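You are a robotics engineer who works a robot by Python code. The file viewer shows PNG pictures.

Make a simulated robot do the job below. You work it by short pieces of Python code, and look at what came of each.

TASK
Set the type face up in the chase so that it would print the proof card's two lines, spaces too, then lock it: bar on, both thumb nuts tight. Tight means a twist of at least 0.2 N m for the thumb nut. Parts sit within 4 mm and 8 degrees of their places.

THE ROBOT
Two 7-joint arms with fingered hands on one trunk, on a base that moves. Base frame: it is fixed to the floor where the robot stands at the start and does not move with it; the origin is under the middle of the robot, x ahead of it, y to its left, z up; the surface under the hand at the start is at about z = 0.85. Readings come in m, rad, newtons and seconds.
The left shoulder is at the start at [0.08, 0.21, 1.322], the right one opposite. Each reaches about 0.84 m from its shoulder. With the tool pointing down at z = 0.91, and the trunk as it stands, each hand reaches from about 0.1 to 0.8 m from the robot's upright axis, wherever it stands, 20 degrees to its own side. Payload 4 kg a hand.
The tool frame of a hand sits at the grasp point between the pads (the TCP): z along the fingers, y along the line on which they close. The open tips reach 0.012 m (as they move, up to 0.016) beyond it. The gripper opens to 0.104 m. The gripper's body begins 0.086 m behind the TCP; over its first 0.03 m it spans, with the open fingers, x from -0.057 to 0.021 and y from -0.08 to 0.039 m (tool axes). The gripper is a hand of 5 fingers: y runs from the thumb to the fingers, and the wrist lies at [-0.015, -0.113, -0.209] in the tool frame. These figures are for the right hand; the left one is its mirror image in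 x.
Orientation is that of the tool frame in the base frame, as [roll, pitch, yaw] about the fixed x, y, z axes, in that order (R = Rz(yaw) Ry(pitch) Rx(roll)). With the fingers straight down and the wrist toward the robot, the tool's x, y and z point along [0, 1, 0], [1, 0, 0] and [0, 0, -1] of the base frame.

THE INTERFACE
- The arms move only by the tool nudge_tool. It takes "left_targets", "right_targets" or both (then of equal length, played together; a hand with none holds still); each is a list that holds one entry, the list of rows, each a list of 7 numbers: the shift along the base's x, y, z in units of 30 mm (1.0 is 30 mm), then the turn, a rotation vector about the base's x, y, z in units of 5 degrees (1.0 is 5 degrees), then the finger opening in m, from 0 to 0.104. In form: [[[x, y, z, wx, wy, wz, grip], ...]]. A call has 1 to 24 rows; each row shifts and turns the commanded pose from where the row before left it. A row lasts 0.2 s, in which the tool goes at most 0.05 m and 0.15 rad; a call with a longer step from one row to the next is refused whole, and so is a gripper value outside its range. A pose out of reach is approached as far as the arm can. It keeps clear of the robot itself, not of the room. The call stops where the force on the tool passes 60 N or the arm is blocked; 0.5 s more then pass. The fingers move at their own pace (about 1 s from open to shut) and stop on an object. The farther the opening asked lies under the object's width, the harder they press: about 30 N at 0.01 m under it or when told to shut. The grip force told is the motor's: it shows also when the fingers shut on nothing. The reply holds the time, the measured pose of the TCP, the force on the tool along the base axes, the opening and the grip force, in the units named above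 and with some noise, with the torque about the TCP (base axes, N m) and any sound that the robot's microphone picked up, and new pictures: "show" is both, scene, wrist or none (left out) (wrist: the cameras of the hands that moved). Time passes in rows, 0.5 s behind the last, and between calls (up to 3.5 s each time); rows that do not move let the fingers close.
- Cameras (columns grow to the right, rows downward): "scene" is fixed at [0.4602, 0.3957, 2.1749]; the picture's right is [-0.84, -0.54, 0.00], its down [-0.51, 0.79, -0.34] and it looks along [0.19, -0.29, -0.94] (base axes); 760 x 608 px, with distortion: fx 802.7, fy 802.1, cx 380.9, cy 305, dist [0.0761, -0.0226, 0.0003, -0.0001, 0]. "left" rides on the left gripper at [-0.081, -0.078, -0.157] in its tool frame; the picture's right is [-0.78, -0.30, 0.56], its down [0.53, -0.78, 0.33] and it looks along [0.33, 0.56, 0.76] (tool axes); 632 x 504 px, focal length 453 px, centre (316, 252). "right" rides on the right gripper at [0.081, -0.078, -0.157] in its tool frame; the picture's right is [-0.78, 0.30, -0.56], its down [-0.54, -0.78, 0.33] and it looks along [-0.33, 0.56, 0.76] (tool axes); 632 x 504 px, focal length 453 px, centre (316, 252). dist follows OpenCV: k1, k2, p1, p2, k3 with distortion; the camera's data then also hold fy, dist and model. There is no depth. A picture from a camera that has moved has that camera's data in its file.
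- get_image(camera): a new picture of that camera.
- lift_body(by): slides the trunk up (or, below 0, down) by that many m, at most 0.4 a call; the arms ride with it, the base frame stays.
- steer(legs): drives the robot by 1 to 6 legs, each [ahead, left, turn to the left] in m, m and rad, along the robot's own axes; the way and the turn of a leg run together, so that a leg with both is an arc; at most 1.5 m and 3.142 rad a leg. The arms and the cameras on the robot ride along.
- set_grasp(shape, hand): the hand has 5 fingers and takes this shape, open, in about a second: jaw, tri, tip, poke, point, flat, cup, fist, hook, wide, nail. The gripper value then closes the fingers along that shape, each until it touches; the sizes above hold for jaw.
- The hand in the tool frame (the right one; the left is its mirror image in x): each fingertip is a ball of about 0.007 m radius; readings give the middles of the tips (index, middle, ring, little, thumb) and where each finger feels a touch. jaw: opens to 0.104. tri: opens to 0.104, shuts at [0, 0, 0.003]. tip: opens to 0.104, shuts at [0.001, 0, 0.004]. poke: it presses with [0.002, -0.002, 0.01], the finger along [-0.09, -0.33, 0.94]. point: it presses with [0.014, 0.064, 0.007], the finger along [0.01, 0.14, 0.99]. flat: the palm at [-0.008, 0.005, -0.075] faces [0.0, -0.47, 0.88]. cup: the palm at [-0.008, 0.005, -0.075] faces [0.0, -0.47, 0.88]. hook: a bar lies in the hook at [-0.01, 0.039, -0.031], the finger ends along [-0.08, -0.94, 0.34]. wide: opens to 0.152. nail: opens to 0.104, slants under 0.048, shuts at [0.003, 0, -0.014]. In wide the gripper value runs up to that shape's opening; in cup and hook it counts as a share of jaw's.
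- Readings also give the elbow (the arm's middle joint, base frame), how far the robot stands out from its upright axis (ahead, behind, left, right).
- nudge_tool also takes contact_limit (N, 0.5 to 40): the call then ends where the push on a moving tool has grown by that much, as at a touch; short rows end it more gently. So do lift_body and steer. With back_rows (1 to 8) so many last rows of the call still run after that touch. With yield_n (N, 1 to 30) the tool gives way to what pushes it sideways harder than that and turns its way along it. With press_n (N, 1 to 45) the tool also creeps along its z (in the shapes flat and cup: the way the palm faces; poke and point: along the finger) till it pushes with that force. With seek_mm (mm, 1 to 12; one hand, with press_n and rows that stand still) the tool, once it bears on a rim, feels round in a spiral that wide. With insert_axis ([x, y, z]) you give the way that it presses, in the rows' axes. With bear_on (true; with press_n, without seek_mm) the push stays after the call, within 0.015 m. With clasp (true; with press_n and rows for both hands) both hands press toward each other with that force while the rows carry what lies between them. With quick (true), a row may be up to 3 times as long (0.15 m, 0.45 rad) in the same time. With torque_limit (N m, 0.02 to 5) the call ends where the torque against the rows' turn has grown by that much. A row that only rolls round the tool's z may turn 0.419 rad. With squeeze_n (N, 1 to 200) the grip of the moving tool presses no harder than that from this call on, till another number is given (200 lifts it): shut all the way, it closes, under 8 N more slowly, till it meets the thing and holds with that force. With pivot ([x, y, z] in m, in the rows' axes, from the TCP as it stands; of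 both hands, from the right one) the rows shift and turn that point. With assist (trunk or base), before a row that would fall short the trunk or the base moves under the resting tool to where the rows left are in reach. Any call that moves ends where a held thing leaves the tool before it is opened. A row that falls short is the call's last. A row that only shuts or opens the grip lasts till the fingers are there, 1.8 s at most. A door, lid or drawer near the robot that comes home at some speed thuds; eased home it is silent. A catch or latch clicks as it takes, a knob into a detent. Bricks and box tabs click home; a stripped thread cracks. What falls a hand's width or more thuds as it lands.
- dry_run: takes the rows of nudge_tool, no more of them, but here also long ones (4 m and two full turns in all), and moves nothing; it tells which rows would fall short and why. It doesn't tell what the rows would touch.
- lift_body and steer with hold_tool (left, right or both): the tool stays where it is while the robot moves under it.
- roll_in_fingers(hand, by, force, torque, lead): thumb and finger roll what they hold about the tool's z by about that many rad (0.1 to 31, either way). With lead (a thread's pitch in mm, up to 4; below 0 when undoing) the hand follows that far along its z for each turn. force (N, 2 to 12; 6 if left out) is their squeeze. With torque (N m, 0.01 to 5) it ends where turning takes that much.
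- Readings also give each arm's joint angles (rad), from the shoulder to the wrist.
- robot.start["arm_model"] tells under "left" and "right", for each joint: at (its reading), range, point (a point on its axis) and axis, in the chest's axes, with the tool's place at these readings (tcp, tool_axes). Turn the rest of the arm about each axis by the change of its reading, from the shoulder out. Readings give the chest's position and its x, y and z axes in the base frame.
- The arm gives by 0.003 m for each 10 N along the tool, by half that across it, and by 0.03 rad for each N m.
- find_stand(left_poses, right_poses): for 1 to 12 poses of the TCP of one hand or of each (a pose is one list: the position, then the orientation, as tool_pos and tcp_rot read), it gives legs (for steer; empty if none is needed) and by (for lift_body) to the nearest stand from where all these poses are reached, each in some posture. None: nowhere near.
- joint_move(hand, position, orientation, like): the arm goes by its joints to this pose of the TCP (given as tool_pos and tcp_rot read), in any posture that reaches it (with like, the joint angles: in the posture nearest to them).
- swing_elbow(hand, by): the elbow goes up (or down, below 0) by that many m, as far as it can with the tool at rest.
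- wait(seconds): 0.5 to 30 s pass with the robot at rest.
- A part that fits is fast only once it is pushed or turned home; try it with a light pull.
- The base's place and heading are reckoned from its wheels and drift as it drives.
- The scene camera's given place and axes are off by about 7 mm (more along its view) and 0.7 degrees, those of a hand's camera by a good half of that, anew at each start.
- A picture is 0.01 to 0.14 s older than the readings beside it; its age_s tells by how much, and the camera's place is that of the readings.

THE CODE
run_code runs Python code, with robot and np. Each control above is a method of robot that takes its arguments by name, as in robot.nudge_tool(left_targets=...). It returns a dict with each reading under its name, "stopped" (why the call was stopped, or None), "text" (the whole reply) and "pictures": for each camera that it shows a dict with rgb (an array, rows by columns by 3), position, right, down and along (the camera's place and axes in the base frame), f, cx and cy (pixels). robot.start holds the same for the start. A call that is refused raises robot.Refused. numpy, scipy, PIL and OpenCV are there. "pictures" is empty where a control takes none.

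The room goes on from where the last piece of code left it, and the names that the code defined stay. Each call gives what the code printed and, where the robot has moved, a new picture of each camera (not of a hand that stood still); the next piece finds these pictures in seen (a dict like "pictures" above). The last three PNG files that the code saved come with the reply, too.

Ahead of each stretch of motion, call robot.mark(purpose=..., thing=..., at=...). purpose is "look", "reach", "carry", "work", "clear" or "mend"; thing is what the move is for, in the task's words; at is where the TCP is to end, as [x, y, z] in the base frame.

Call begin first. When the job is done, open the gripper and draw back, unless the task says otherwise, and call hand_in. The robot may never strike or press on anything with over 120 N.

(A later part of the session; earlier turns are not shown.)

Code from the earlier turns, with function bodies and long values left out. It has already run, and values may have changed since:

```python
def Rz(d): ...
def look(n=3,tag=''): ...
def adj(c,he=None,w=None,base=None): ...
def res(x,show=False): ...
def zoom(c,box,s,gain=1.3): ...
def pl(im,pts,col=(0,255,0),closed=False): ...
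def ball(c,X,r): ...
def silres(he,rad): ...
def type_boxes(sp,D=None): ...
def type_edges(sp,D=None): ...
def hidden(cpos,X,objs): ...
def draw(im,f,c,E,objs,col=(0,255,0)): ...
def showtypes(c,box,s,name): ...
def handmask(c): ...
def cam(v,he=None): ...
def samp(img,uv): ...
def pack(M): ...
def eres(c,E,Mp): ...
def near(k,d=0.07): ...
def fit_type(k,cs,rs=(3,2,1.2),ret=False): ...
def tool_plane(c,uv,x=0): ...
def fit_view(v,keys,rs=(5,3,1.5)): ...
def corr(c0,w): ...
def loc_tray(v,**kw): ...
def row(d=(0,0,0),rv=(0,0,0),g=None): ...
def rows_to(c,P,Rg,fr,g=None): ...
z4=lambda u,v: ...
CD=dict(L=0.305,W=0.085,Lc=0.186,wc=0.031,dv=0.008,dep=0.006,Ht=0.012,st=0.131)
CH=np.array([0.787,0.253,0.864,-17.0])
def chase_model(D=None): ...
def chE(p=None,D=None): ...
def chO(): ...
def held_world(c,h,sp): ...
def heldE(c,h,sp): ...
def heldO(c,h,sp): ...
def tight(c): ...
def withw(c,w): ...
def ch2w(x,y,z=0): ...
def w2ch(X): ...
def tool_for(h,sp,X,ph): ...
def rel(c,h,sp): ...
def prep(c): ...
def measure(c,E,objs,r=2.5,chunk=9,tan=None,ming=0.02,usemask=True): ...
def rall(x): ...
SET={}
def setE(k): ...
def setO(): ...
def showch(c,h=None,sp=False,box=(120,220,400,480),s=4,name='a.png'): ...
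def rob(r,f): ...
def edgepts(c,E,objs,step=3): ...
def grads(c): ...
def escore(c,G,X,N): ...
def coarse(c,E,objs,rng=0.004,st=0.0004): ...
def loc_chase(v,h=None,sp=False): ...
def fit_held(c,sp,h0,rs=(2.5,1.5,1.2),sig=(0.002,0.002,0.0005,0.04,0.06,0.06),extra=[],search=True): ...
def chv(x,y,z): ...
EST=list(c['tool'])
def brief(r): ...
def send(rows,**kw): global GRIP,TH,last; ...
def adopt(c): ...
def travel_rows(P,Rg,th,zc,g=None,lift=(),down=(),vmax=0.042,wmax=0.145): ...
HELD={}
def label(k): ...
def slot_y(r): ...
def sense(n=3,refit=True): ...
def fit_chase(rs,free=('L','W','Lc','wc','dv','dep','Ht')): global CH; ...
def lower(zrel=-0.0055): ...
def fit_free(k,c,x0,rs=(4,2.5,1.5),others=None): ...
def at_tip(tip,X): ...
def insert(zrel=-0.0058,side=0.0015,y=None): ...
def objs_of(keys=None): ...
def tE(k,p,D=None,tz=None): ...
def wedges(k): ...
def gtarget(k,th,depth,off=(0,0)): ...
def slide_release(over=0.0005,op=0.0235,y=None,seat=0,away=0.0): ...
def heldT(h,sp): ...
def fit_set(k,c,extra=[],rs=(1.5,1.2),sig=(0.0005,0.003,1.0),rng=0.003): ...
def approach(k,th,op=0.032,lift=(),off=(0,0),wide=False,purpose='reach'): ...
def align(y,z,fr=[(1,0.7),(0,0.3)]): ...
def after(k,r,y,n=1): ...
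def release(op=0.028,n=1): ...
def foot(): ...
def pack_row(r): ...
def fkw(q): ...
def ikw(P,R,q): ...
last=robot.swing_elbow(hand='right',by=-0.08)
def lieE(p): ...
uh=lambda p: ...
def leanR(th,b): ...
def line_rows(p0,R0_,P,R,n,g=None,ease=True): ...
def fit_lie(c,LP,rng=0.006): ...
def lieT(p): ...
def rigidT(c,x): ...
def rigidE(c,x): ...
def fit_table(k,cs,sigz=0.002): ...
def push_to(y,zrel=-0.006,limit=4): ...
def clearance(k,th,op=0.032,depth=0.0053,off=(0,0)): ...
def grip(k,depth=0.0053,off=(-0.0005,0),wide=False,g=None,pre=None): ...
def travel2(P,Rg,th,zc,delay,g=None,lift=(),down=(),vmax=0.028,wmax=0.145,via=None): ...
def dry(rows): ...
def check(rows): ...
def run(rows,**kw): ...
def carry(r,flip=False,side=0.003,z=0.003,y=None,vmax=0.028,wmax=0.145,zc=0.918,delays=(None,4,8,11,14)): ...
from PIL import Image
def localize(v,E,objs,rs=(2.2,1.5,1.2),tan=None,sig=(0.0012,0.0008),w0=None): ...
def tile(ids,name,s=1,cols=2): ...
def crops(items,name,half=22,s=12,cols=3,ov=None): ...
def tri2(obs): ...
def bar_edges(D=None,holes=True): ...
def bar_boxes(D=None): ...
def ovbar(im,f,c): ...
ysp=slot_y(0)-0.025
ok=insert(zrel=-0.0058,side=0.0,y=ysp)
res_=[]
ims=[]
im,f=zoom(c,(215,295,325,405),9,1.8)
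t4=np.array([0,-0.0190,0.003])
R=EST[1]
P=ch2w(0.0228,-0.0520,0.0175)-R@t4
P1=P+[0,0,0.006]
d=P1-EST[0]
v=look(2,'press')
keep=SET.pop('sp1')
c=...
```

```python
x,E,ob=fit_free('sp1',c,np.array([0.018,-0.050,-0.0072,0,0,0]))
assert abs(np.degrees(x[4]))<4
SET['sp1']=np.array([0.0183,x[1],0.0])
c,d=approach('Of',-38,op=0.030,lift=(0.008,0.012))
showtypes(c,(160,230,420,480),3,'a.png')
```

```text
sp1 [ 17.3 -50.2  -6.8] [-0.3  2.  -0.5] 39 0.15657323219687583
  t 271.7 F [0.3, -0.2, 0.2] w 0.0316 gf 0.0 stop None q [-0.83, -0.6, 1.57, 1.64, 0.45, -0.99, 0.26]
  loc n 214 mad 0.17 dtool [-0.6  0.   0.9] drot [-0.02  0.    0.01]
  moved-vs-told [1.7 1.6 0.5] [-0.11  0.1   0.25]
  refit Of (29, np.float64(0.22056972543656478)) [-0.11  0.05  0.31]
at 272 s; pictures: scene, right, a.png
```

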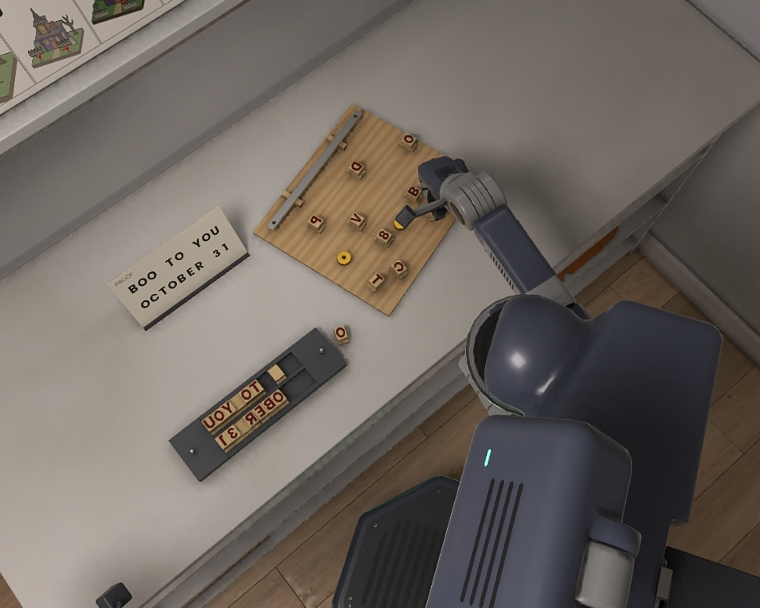

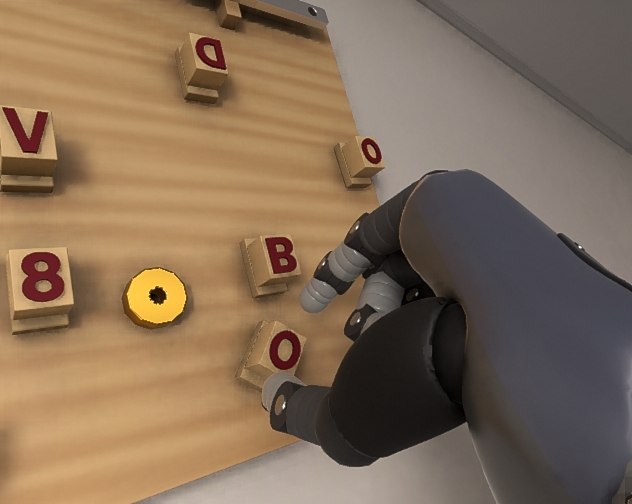

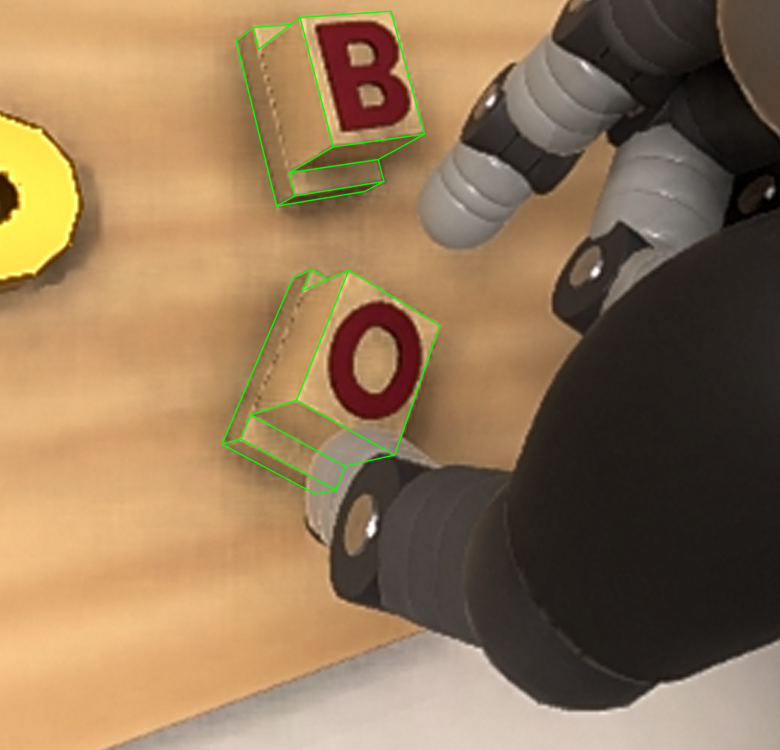

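```python
grip('Of')
c=carry(0,False,side=0.004,z=0.003)
showch(c,HELD['h'],False,(140,200,420,490),4,'b.png')
```

```text
t 273.6 F [-0.1, -0.7, 0.8] w 0.0213 gf 4.7 stop None q [-0.81, -0.58, 1.54, 1.58, 0.44, -0.93, 0.23]
  > right_mean force: [-0.27, 0.08, -0.08]
  tips [0.0008 0.0161 0.003 ] [-0.0009 -0.0176  0.0032] [[0.0009, 0.0107, 0.0033], None, None, None, [0.0003, -0.0107, 0.0026]]
  held [ 1.6 -0.4 -1.6] [-0.4  0.9 -2.1] n 46 mad 0.14
  path None 20
  t 278.4 F [0.0, 0.2, 0.5] w 0.0226 gf 4.8 stop None q [-0.8, -0.19, 0.61, 1.9, -0.36, -1.31, 0.84]
  tips [0.0008, 0.0161, 0.003] [0.001, -0.0176, 0.0019] elbow [0.4035, 0.0634, 1.0294]
  loc n 596 mad 0.16 dtool [ 0.3 -0.9  0.8] drot [-0.   -0.01  0.02]
  moved-vs-told [-1.5 -0.1 -0.7] [ 0.09 -0.08  0.01]
  held [ 2.3 -0.1 -2. ] [-0.  -1.3 -1.2] n 42 mad 0.13
  set T1 [18.5  -8.4   0.05] n 44 mad 0.13 score 0.36
  set sp1 [ 18.4  -50.11   0.21] n 48 mad 0.17 score 0.37
  set B1 [-18.06  -9.3    1.36] n 55 mad 0.14 score 0.34
  set Ob [-18.1  -27.28   1.43] n 51 mad 0.17 score 0.36
  foot in chase mm [ 17.02 -72.88   2.84] rot [-2.1  0.4 -0.8]
at 278 s; pictures: scene, right, b.png
```

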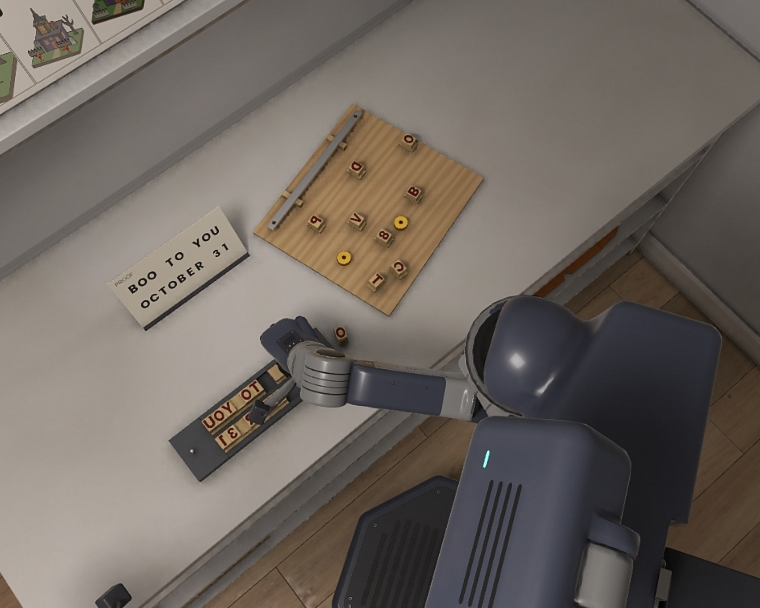

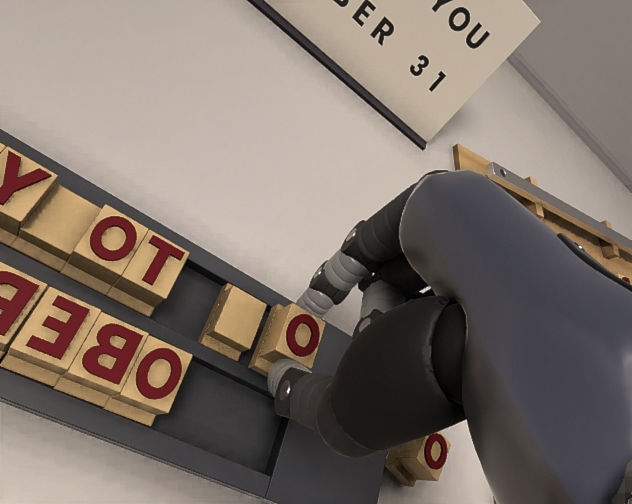

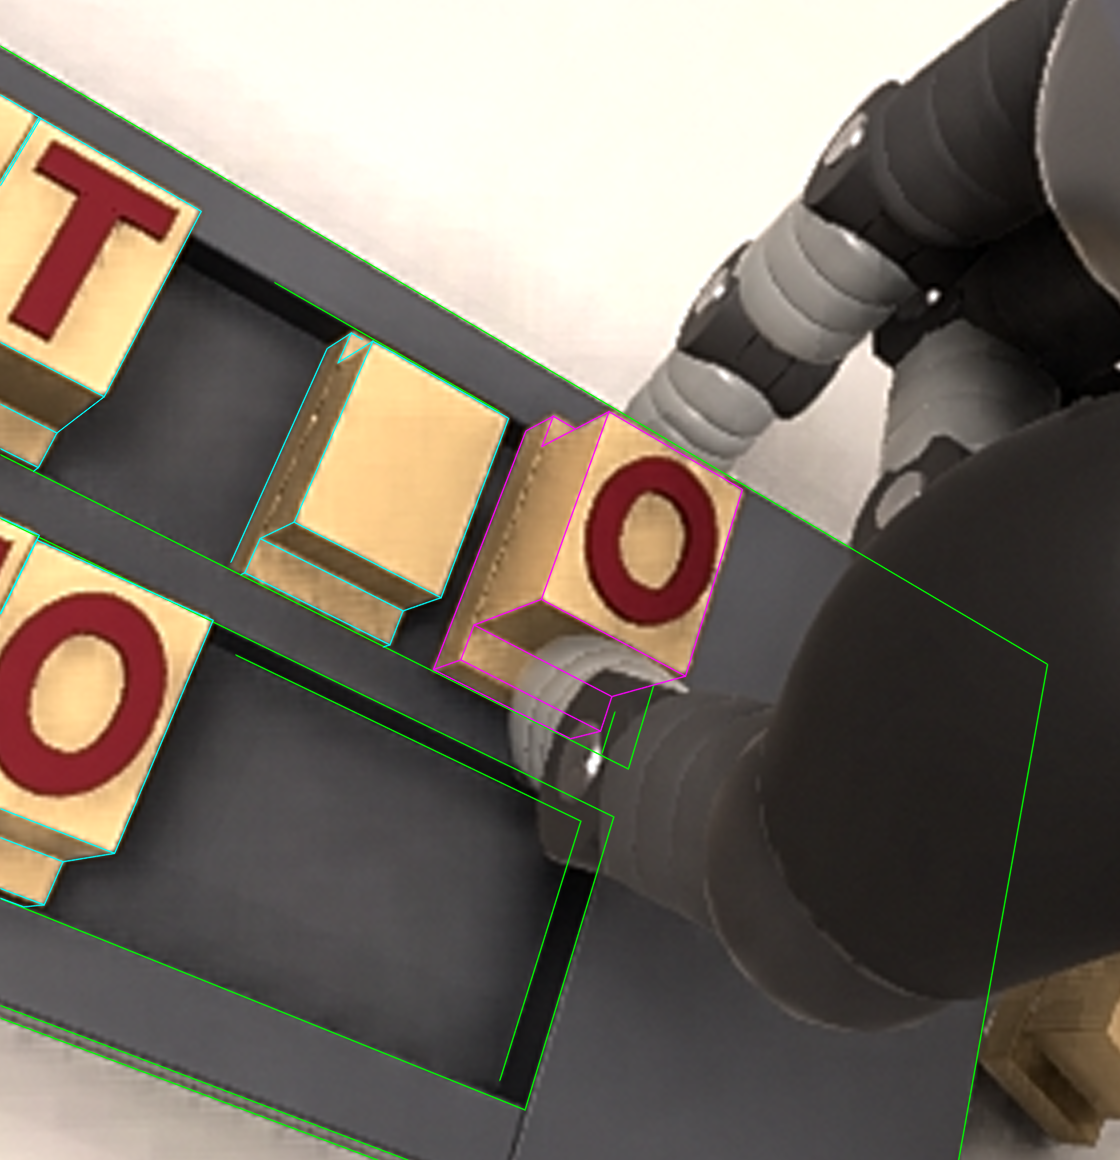

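```python
ok=insert(zrel=-0.0055,side=0.003); print(ok)
c=sense(2,False)
assert ok and HELD['X'][2]<-0.003
y=pack_row(0); print(y)
r=push_to(y-0.0002,-0.006)
c=release(0.025,n=3)
showch(c,None,False,(100,160,400,480),3,'a.png')
```

```text
t 279.7 F [-0.8, -0.5, 0.5] w 0.0214 gf 4.5 stop None q [-0.86, -0.23, 0.66, 1.88, -0.32, -1.24, 0.85]
True
  loc n 580 mad 0.13 dtool [-0.4 -1.  -0.2] drot [ 0.02  0.   -0.04]
  moved-vs-told [ 0.8 -1.   0.6] [-0.18  0.29  0.22]
  held [ 2.5 -0.2 -2. ] [-0.8 -0.  -0. ] n 31 mad 0.1
  foot in chase mm [ 19.72 -71.17  -4.89] rot [ 1.  -0.6 -1. ]
-0.04404999999999999
  t 281.9 F [-0.6, -2.4, -1.2] w 0.0207 gf 4.3 stop None q [-0.87, -0.14, 0.64, 1.83, -0.38, -1.27, 0.87]
  t 283.2 F [0.4, 0.3, -0.9] w 0.0257 gf 0.1 stop None q [-0.86, -0.11, 0.65, 1.91, -0.38, -1.35, 0.8]
  loc n 653 mad 0.19 dtool [ 1.   0.9 -0.3] drot [ 0.03 -0.    0.01]
  moved-vs-told [ 0.3  1.8 -0.1] [-0.16  0.07 -0.04]
  set Of [ 18.67 -45.1    0.13] n 29 mad 0.1 score 0.36
  set sp1 [ 18.84 -26.01   0.32] n 30 mad 0.15 score 0.35
  set T1 [18.44 -7.71  0.03] n 36 mad 0.17 score 0.34
at 283 s; pictures: scene, right, a.png
```

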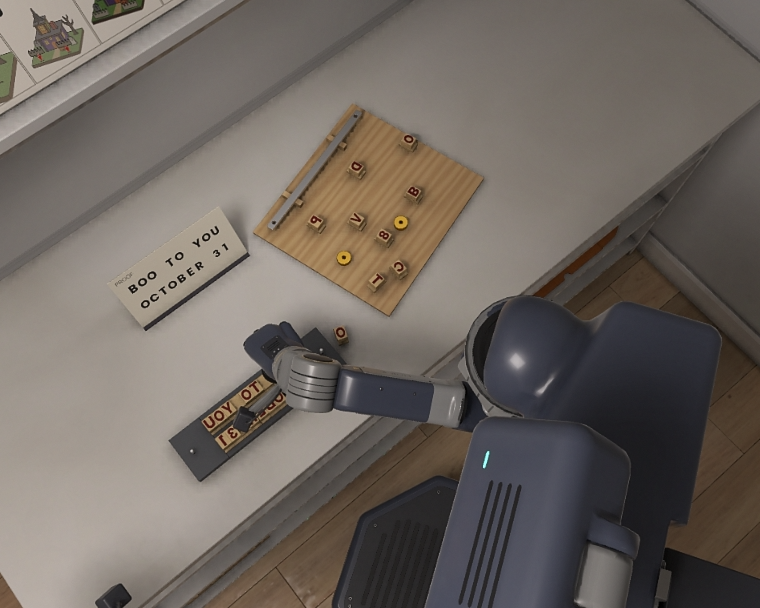

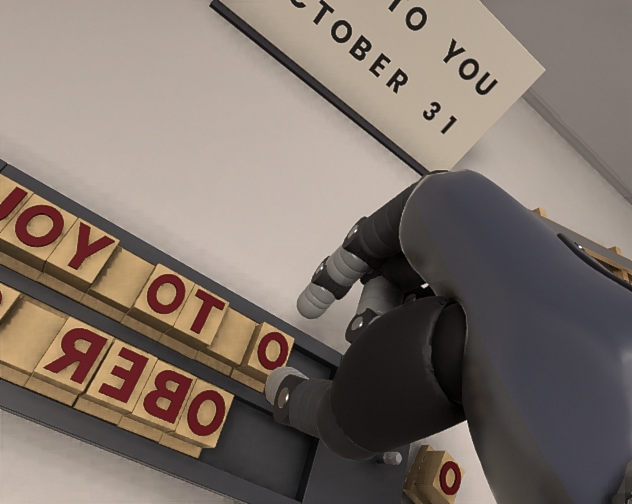

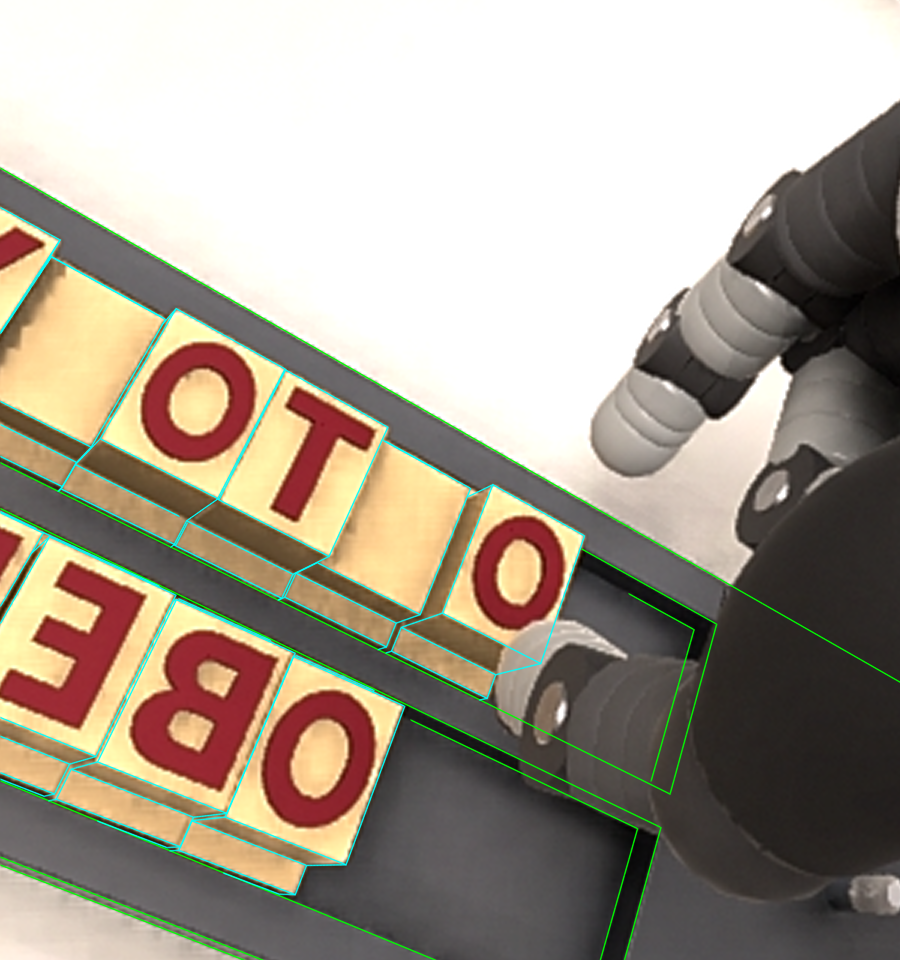

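```python
for th in(-101.7,78.3):
    for op,dep,off in[(0.025,0.0053,(0,-0.0005)),(0.026,0.0053,(0,-0.001)),(0.026,0.0053,(-0.002,-0.001)),(0.026,0.0053,(0.002,-0.001)),(0.026,0.0048,(0,-0.001))]:
        print(th,op,dep,off,clearance('T2',th,op,dep,off))
    P,R=gtarget('T2',th,0.0053); print(dry(travel_rows(P,R,th,0.922,0.027,down=(0.008,))))
```

```text
-101.7 0.025 0.0053 (0, -0.0005) [('idx', 1.7, 'C'), ('thb', 48.3, 'C')]
-101.7 0.026 0.0053 (0, -0.001) [('idx', 1.7, 'C'), ('thb', 49.3, 'C')]
-101.7 0.026 0.0053 (-0.002, -0.001) [('idx', 1.5, 'C'), ('thb', 49.1, 'C')]
-101.7 0.026 0.0053 (0.002, -0.001) [('idx', 1.8, 'C'), ('thb', 49.5, 'C')]
-101.7 0.026 0.0048 (0, -0.001) [('idx', 2.0, 'C'), ('thb', 49.3, 'C')]
every row is in reach
78.3 0.025 0.0053 (0, -0.0005) [('idx', 48.0, 'C'), ('thb', 4.3, 'C')]
78.3 0.026 0.0053 (0, -0.001) [('idx', 48.0, 'C'), ('thb', 3.4, 'C')]
78.3 0.026 0.0053 (-0.002, -0.001) [('idx', 48.2, 'C'), ('thb', 3.6, 'C')]
78.3 0.026 0.0053 (0.002, -0.001) [('idx', 47.8, 'C'), ('thb', 3.2, 'C')]
78.3 0.026 0.0048 (0, -0.001) [('idx', 48.0, 'C'), ('thb', 3.6, 'C')]
every row is in reach
at 283 s; pictures: scene
```

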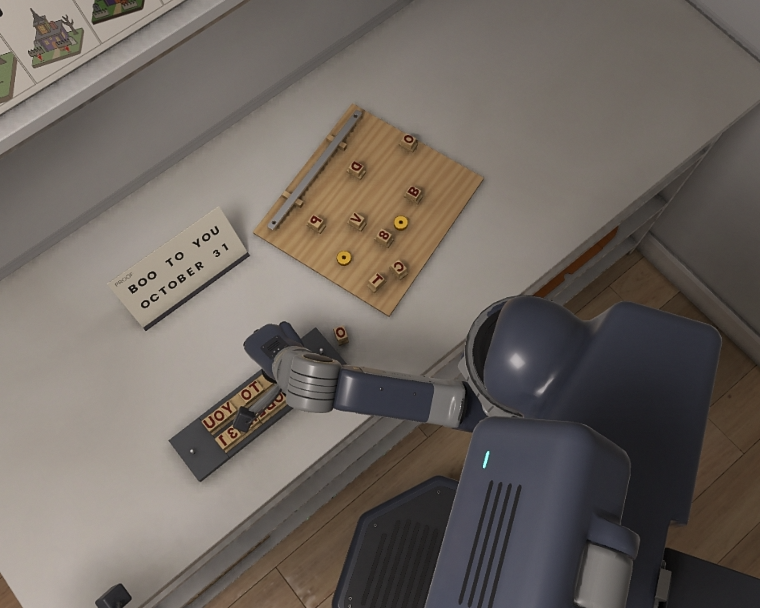

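```python
c,d=approach('T2',-102,op=0.025,off=(0,-0.0004))
showtypes(c,(160,230,420,480),3,'a.png')
assert np.abs(d[:2]).max()<0.8 and abs(d[2])<3
grip('T2',off=(0,-0.0004))
c=carry(1,False,side=0.0,z=0.003,y=-0.0635)
showch(c,HELD['h'],False,(140,200,420,490),4,'b.png')
```

```text
t 286.3 F [-0.5, -0.3, -0.6] w 0.0261 gf 0.0 stop None q [-0.45, 0.11, 0.91, 1.72, -0.75, -1.73, 1.43]
  loc n 164 mad 0.2 dtool [ 0.6  0.  -0.2] drot [-0.02  0.01 -0.  ]
  moved-vs-told [-0.9  0.2 -0.6] [-0.14 -0.05 -0.02]
  refit T2 (30, np.float64(0.3108823384451743)) [-0.03  0.17  0.9 ]
  t 288.2 F [-0.4, 0.2, -0.1] w 0.0214 gf 5.1 stop None q [-0.46, 0.09, 0.9, 1.67, -0.72, -1.69, 1.48]
  > right_mean force: [0.0, 0.09, -0.07]
  tips [-0.0005  0.0159  0.0032] [ 0.0004 -0.0166  0.0024] [[0.0001, 0.011, 0.003], None, None, None, [-0.0002, -0.0108, 0.0033]]
  held [-0.1 -0.  -1.8] [ 0.2 -1.1 -0.6] n 39 mad 0.09
  path None 16
  t 291.8 F [-0.2, 0.0, 0.0] w 0.0192 gf 5.1 stop None q [-0.93, -0.32, 0.56, 1.97, -0.36, -1.32, 1.03]
  tips [-0.0003, 0.0164, 0.0042] [-0.0003, -0.0176, 0.0034] elbow [0.4009, 0.0268, 1.0406]
  loc n 617 mad 0.23 dtool [-0.3  0.6 -0.9] drot [ 0.01 -0.03  0.05]
  moved-vs-told [0.8 0.  0.2] [ 0.44 -0.09 -0.04]
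  held [ 0.2  0.2 -1.6] [ 0.6 -0.9 -0.1] n 43 mad 0.13
  set sp1 [ 18.89 -25.9    0.38] n 29 mad 0.1 score 0.37
  set Of [ 18.81 -45.04   0.04] n 37 mad 0.1 score 0.35
  set B1 [-17.99  -8.54   1.3 ] n 44 mad 0.08 score 0.33
  set Ob [-17.99 -27.06   1.27] n 42 mad 0.18 score 0.36
  foot in chase mm [-17.53 -62.75   3.01] rot [ 0.7  0.5 -0.5]
at 292 s; pictures: scene, right, a.png, b.png
```

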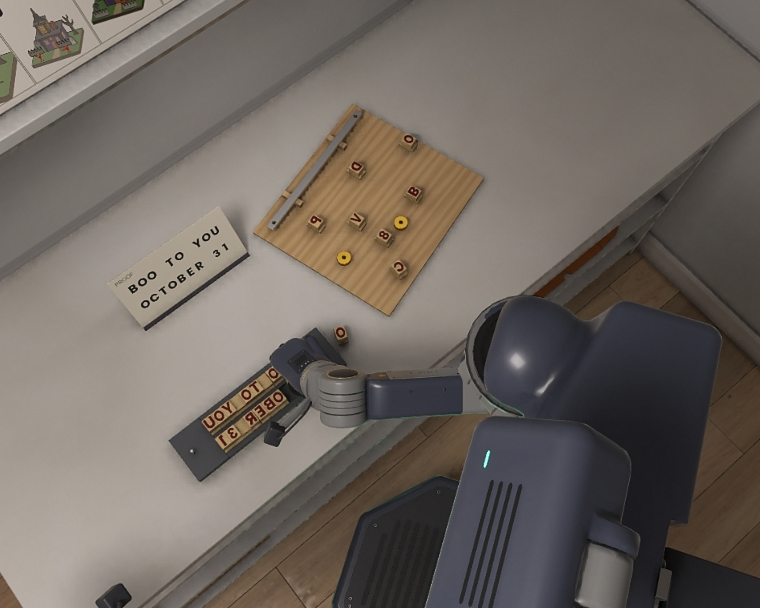

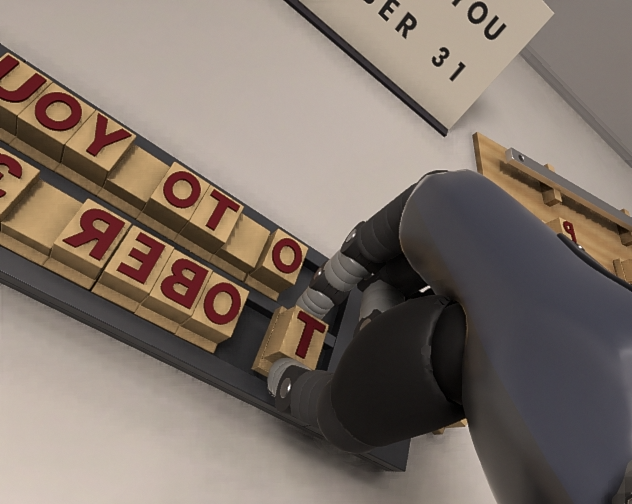

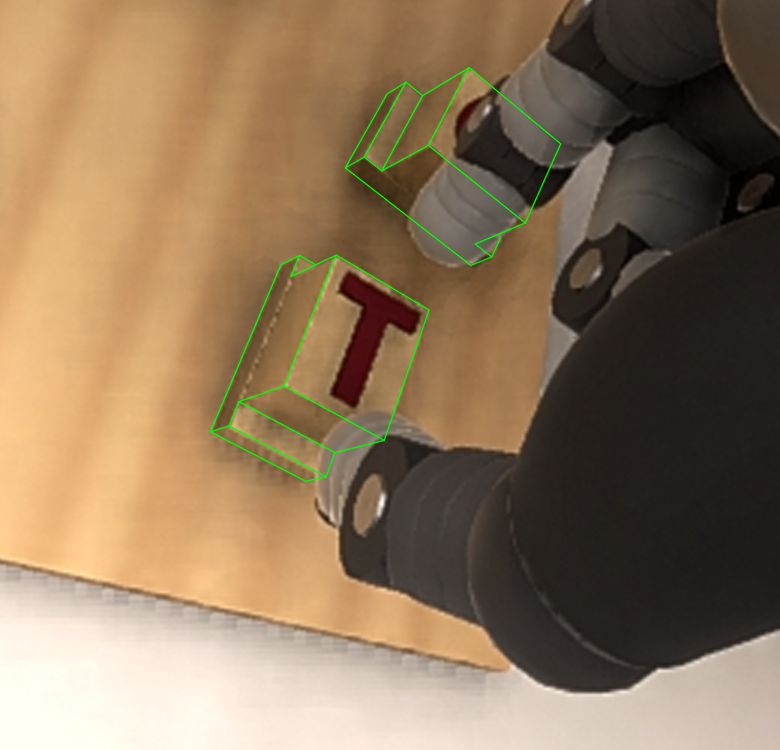

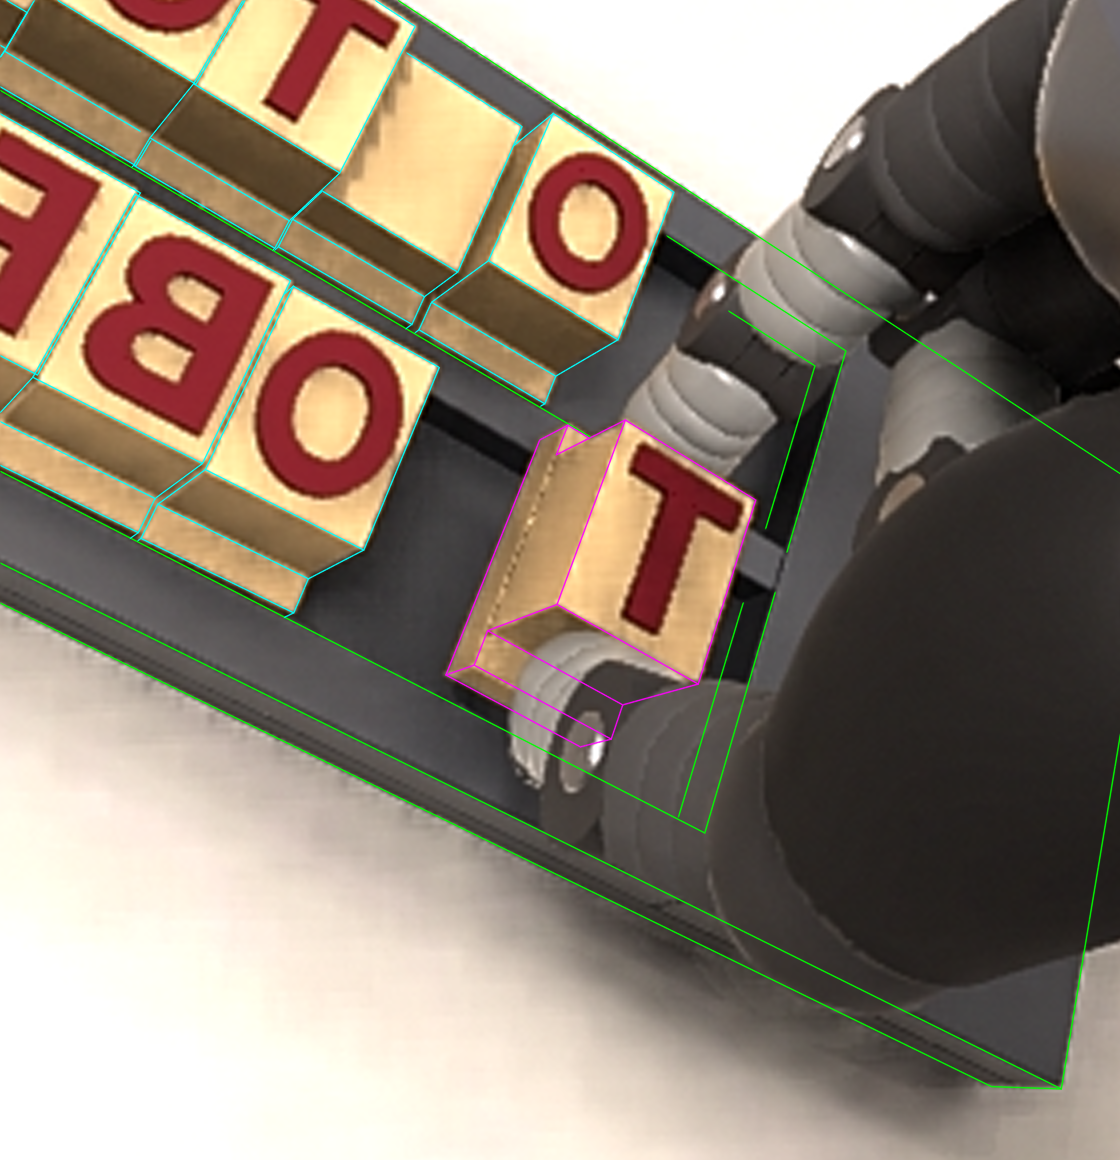

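```python
ok=insert(zrel=-0.0058,side=0.0,y=-0.0635); print(ok)
c=sense(2,False)
assert ok and HELD['X'][2]<-0.004
c=release(0.025,n=1)
fit_free('T2',c,np.r_[SET['T2'][:2],-0.0072,0,0,0])
showch(c,None,False,(100,160,400,480),3,'a.png')
```

```text
t 293.0 F [2.9, -0.5, 1.0] w 0.019 gf 5.9 stop None q [-0.93, -0.32, 0.54, 1.94, -0.39, -1.3, 1.04]
True
  loc n 625 mad 0.21 dtool [ 1.2  0.4 -0.4] drot [-0.03 -0.03  0.07]
  moved-vs-told [-0.2  0.3 -0.5] [-0.13  0.29  0.05]
  held [ 0.3  0.4 -1.7] [-0.7 -2.2 -0.6] n 36 mad 0.06
  foot in chase mm [-17.68 -63.82  -6.28] rot [-1.6 -1.1  0.5]
  t 294.5 F [-0.1, -0.3, -0.5] w 0.0254 gf 0.2 stop None q [-0.92, -0.29, 0.56, 2.02, -0.37, -1.39, 0.97]
  loc n 599 mad 0.19 dtool [ 0.2 -0.4 -0.1] drot [-0.02 -0.    0.07]
  moved-vs-told [-0.5  0.4  0.9] [-0.07  0.03 -0.05]
  set T2 [-17.92 -63.53   0.19] n 40 mad 0.14 score 0.36
T2 [-17.8 -63.7  -7.3] [-0.6 -0.3  0.2] 39 0.08979913624296942
at 295 s; pictures: scene, right, a.png
```

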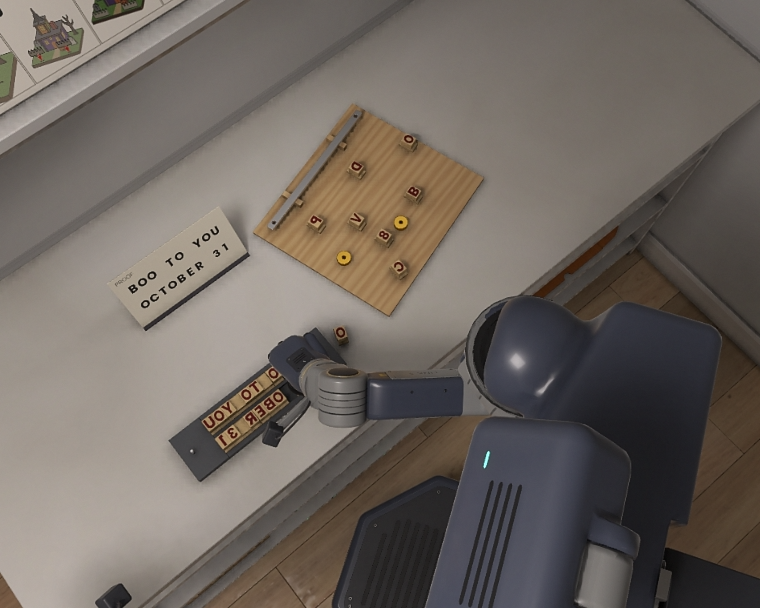

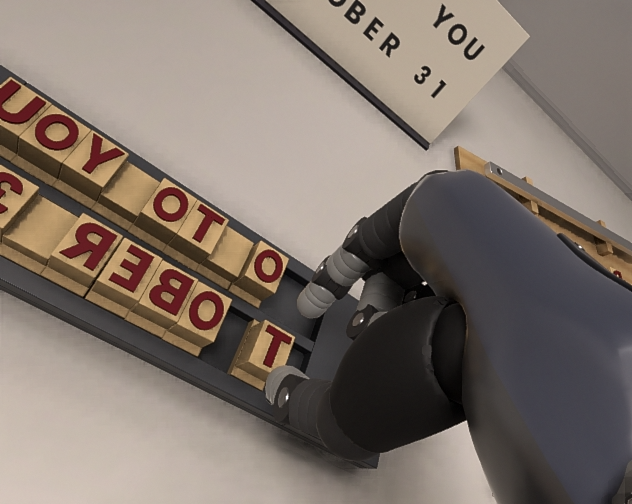

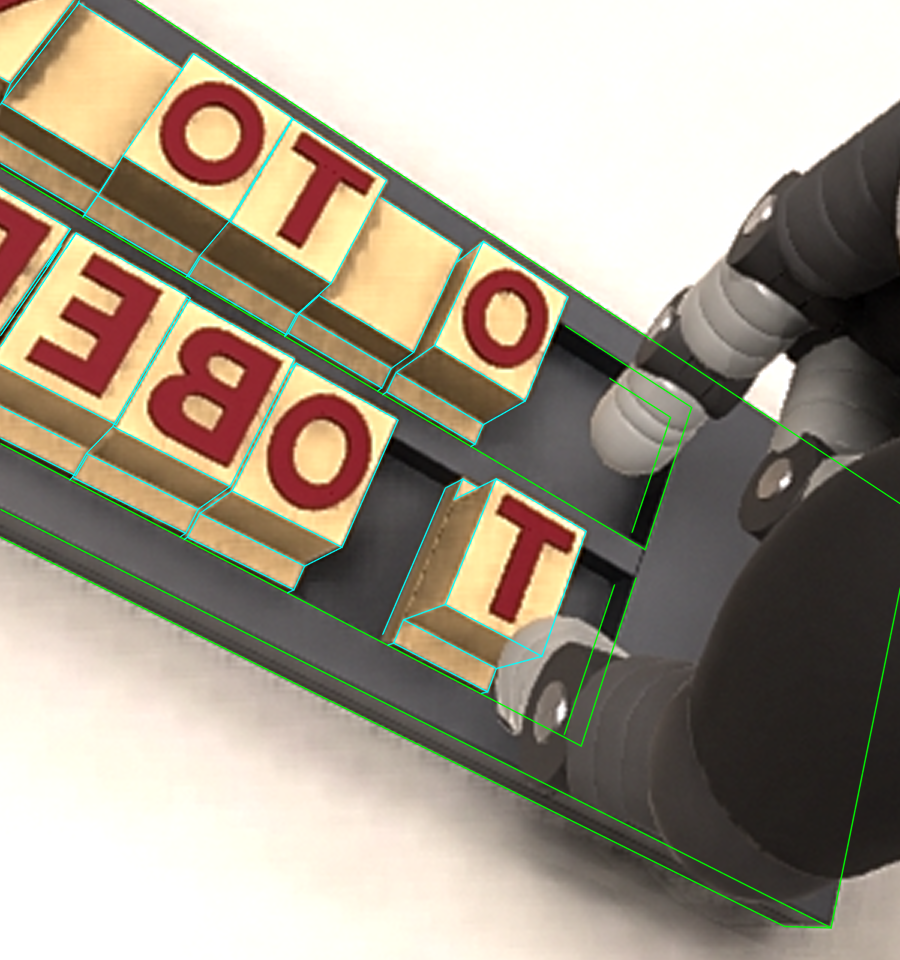

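```python
c,d=approach('C',-18,op=0.031)
showtypes(c,(160,230,420,480),3,'a.png')
assert np.abs(d[:2]).max()<0.8 and abs(d[2])<3
grip('C',off=(0,0))
c=carry(1,False,side=0.004,z=0.003)
showch(c,HELD['h'],False,(140,200,420,490),4,'b.png')
```

```text
t 296.9 F [-0.4, -0.2, 0.1] w 0.0309 gf 0.1 stop None q [-0.71, -0.88, 1.04, 1.91, 0.48, -0.8, 0.44]
  loc n 114 mad 0.21 dtool [-0.2  0.4  0. ] drot [ 0.01 -0.02 -0.04]
  moved-vs-told [ 0.7 -0.1 -0.3] [-0.13 -0.18 -0.23]
  refit C (33, np.float64(0.2536467210750032)) [ 0.01 -0.01  0.06]
  t 298.9 F [-0.3, 0.2, -0.5] w 0.0198 gf 5.3 stop None q [-0.71, -0.86, 1.01, 1.85, 0.45, -0.75, 0.42]
  > right_mean force: [-0.01, 0.02, 0.13]
  tips [0.     0.0151 0.0037] [-0.0004 -0.019   0.0025] [[0.0013, 0.0099, 0.0035], None, None, None, [0.0, -0.0127, 0.0035]]
  held [ 0.5 -1.4 -1.8] [-0.4  0.   0. ] n 41 mad 0.08
  path None 15
  t 302.3 F [0.8, -0.5, 0.2] w 0.02 gf 4.8 stop None q [-0.82, -0.36, 0.52, 2.0, -0.33, -1.28, 0.95]
  tips [0.0, 0.0151, 0.0037] [-0.0004, -0.019, 0.0025] elbow [0.3848, 0.0201, 1.0491]
  loc n 615 mad 0.16 dtool [ 1.  -0.4 -0.5] drot [ 0.01 -0.04  0.  ]
  moved-vs-told [ 0.5 -0.8 -0.6] [ 0.12 -0.24  0.38]
  held [ 0.5 -1.4 -2.1] [-0.5 -0.   0. ] n 37 mad 0.15
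  set sp1 [ 18.9  -25.85   0.64] n 30 mad 0.09 score 0.37
  set Of [ 18.83 -44.99   0.05] n 39 mad 0.12 score 0.37
  set Ob [-17.97 -26.78   1.34] n 44 mad 0.19 score 0.35
  set T2 [-17.91 -63.52   0.08] n 51 mad 0.15 score 0.36
  foot in chase mm [-17.49 -86.06   2.69] rot [ 0.1 -0.3  0.4]
at 302 s; pictures: scene, right, a.png, b.png
```

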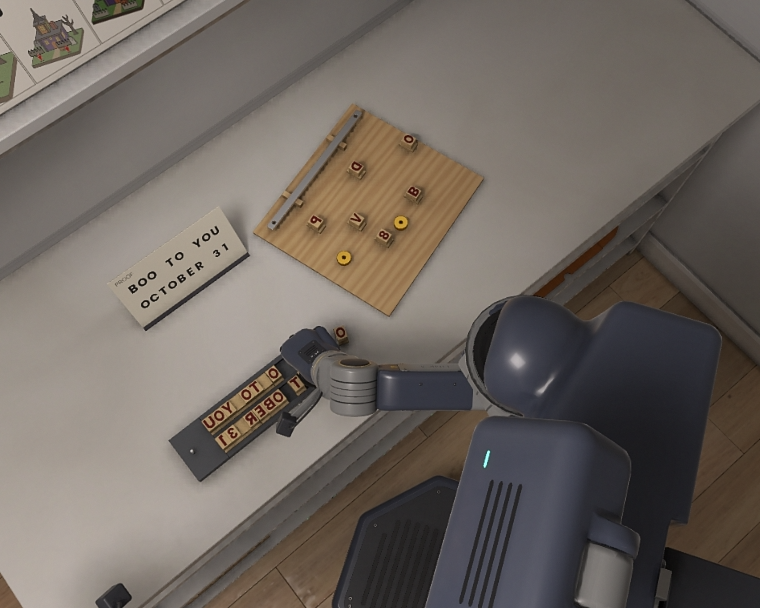

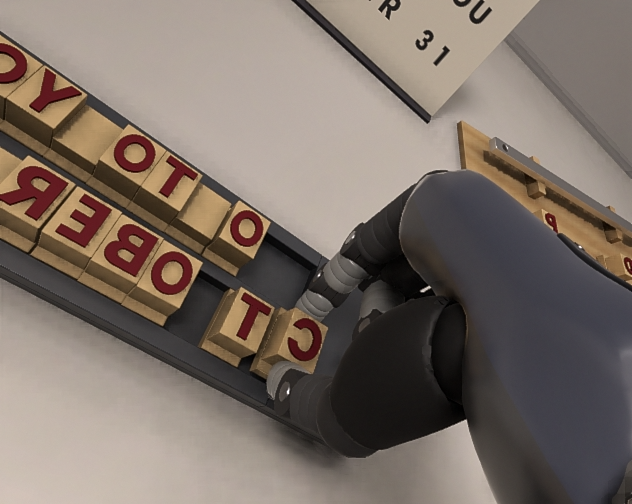

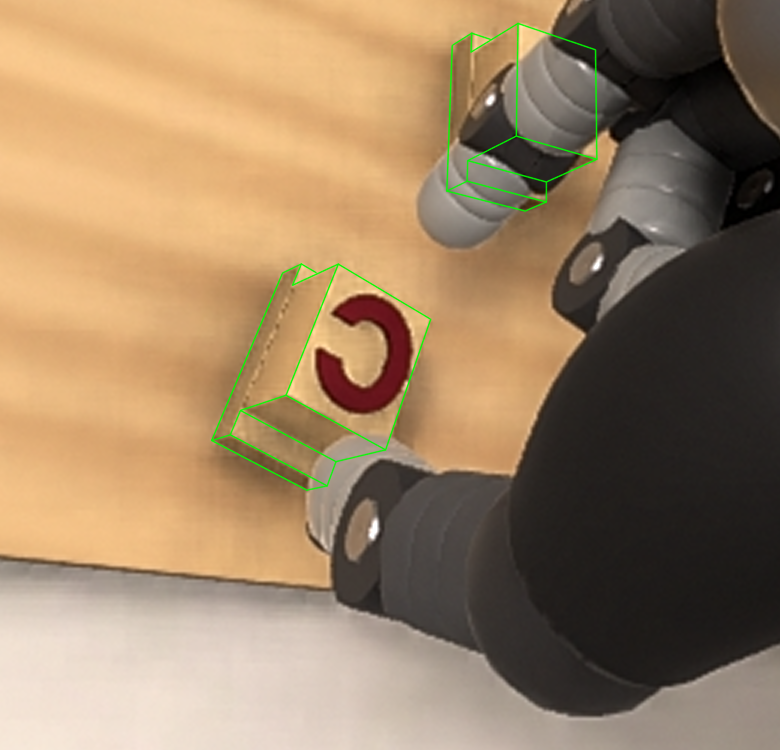

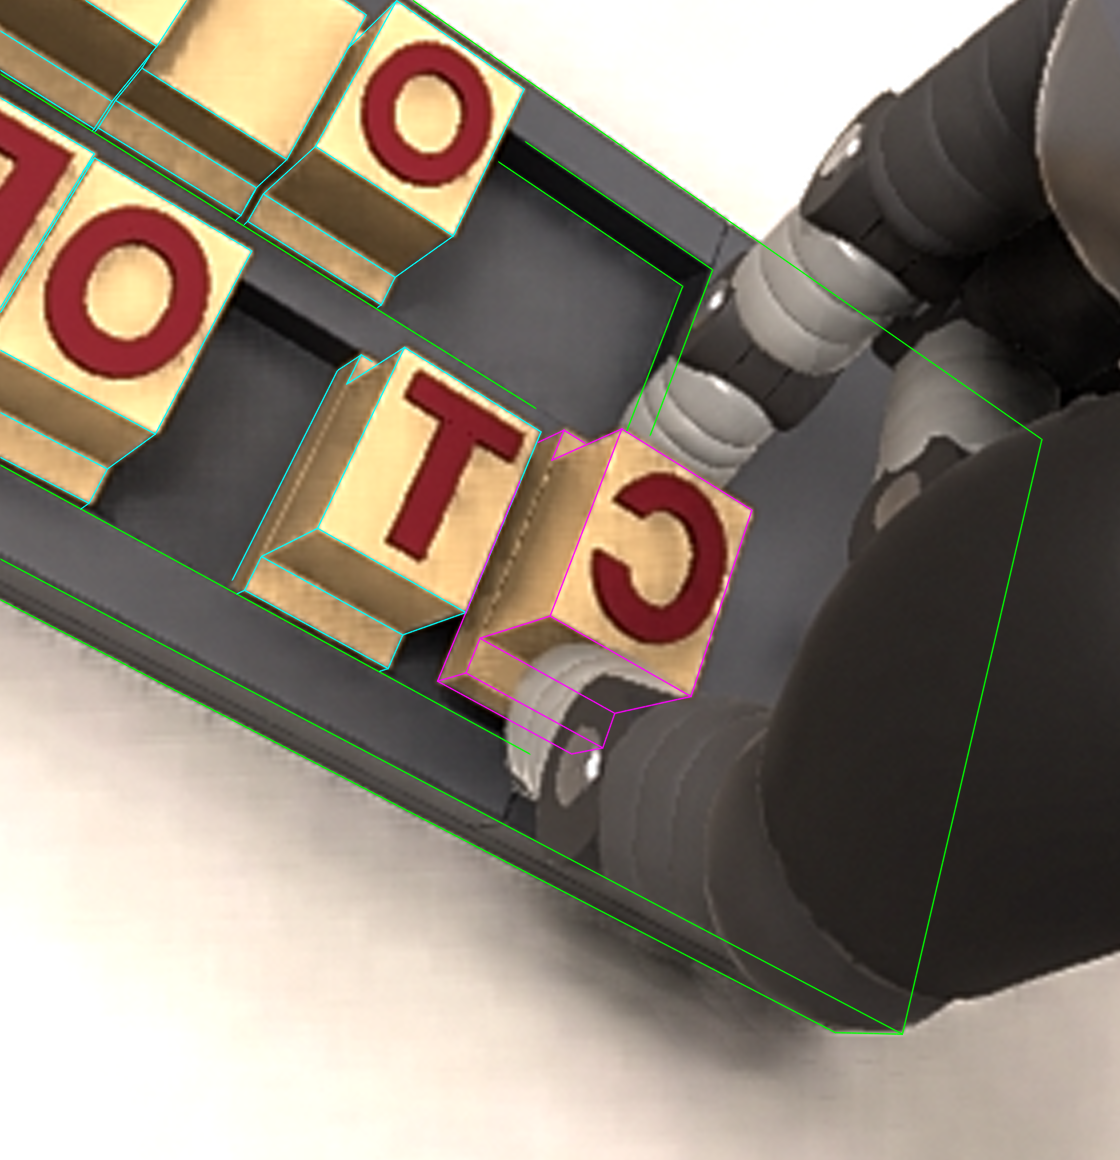

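```python
rows=align(-0.0790,0.0013,[(0.55,0.8),(0.45,0.2)])+[row(chv(0,0.3,-1.1)),row(chv(0,0,-2.7)),row(chv(0,0,-3.0))]
r=send(rows,contact_limit=4); assert not r['stopped']
SET['T2'][1]=-0.0605
c=sense(2,False); assert HELD['X'][2]<-0.003
y=pack_row(1); print(y)
r=push_to(y+0.0003,-0.006)
c=release(0.025,n=3)
fit_free('C',c,np.r_[SET['C'][:2],-0.0072,0,0,0])
showch(c,None,False,(0,60,400,480),3,'a.png')
```

```text
t 303.8 F [0.6, 0.1, 0.1] w 0.0188 gf 4.8 stop None q [-0.82, -0.33, 0.51, 1.96, -0.36, -1.29, 0.97]
  loc n 623 mad 0.17 dtool [ 0.  -0.1 -0.3] drot [ 0.03 -0.03  0.  ]
  moved-vs-told [0.1 0.4 0.8] [-0.31  0.13 -0.14]
  held [ 0.4 -0.5 -2. ] [ 1.1 -0.3 -1.4] n 26 mad 0.1
  foot in chase mm [-17.78 -78.61  -4.72] rot [-0.6  1.6  1.3]
-0.06209999999999999
  t 305.0 F [-0.5, -0.6, -0.5] w 0.0204 gf 4.9 stop None q [-0.84, -0.28, 0.49, 1.93, -0.39, -1.31, 0.98]
  t 306.7 F [-0.6, -0.1, -0.3] w 0.0224 gf 0.0 stop None q [-0.87, -0.26, 0.54, 2.0, -0.38, -1.4, 0.92]
  loc n 655 mad 0.22 dtool [-0.1  1.7  0.4] drot [-0.03 -0.02  0.05]
  moved-vs-told [-0.6  0.7 -0.3] [ 0.09 -0.03  0.04]
  set C [-17.86 -62.77   0.58] n 26 mad 0.14 score 0.31
  set T2 [-17.95 -44.65   0.73] n 37 mad 0.16 score 0.34
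  set Ob [-17.94 -26.49   0.86] n 36 mad 0.16 score 0.35
C [-17.7 -62.   -7.1] [ 1.8 -0.6  0.9] 27 0.11475601328145921
at 307 s; pictures: scene, right, a.png
```

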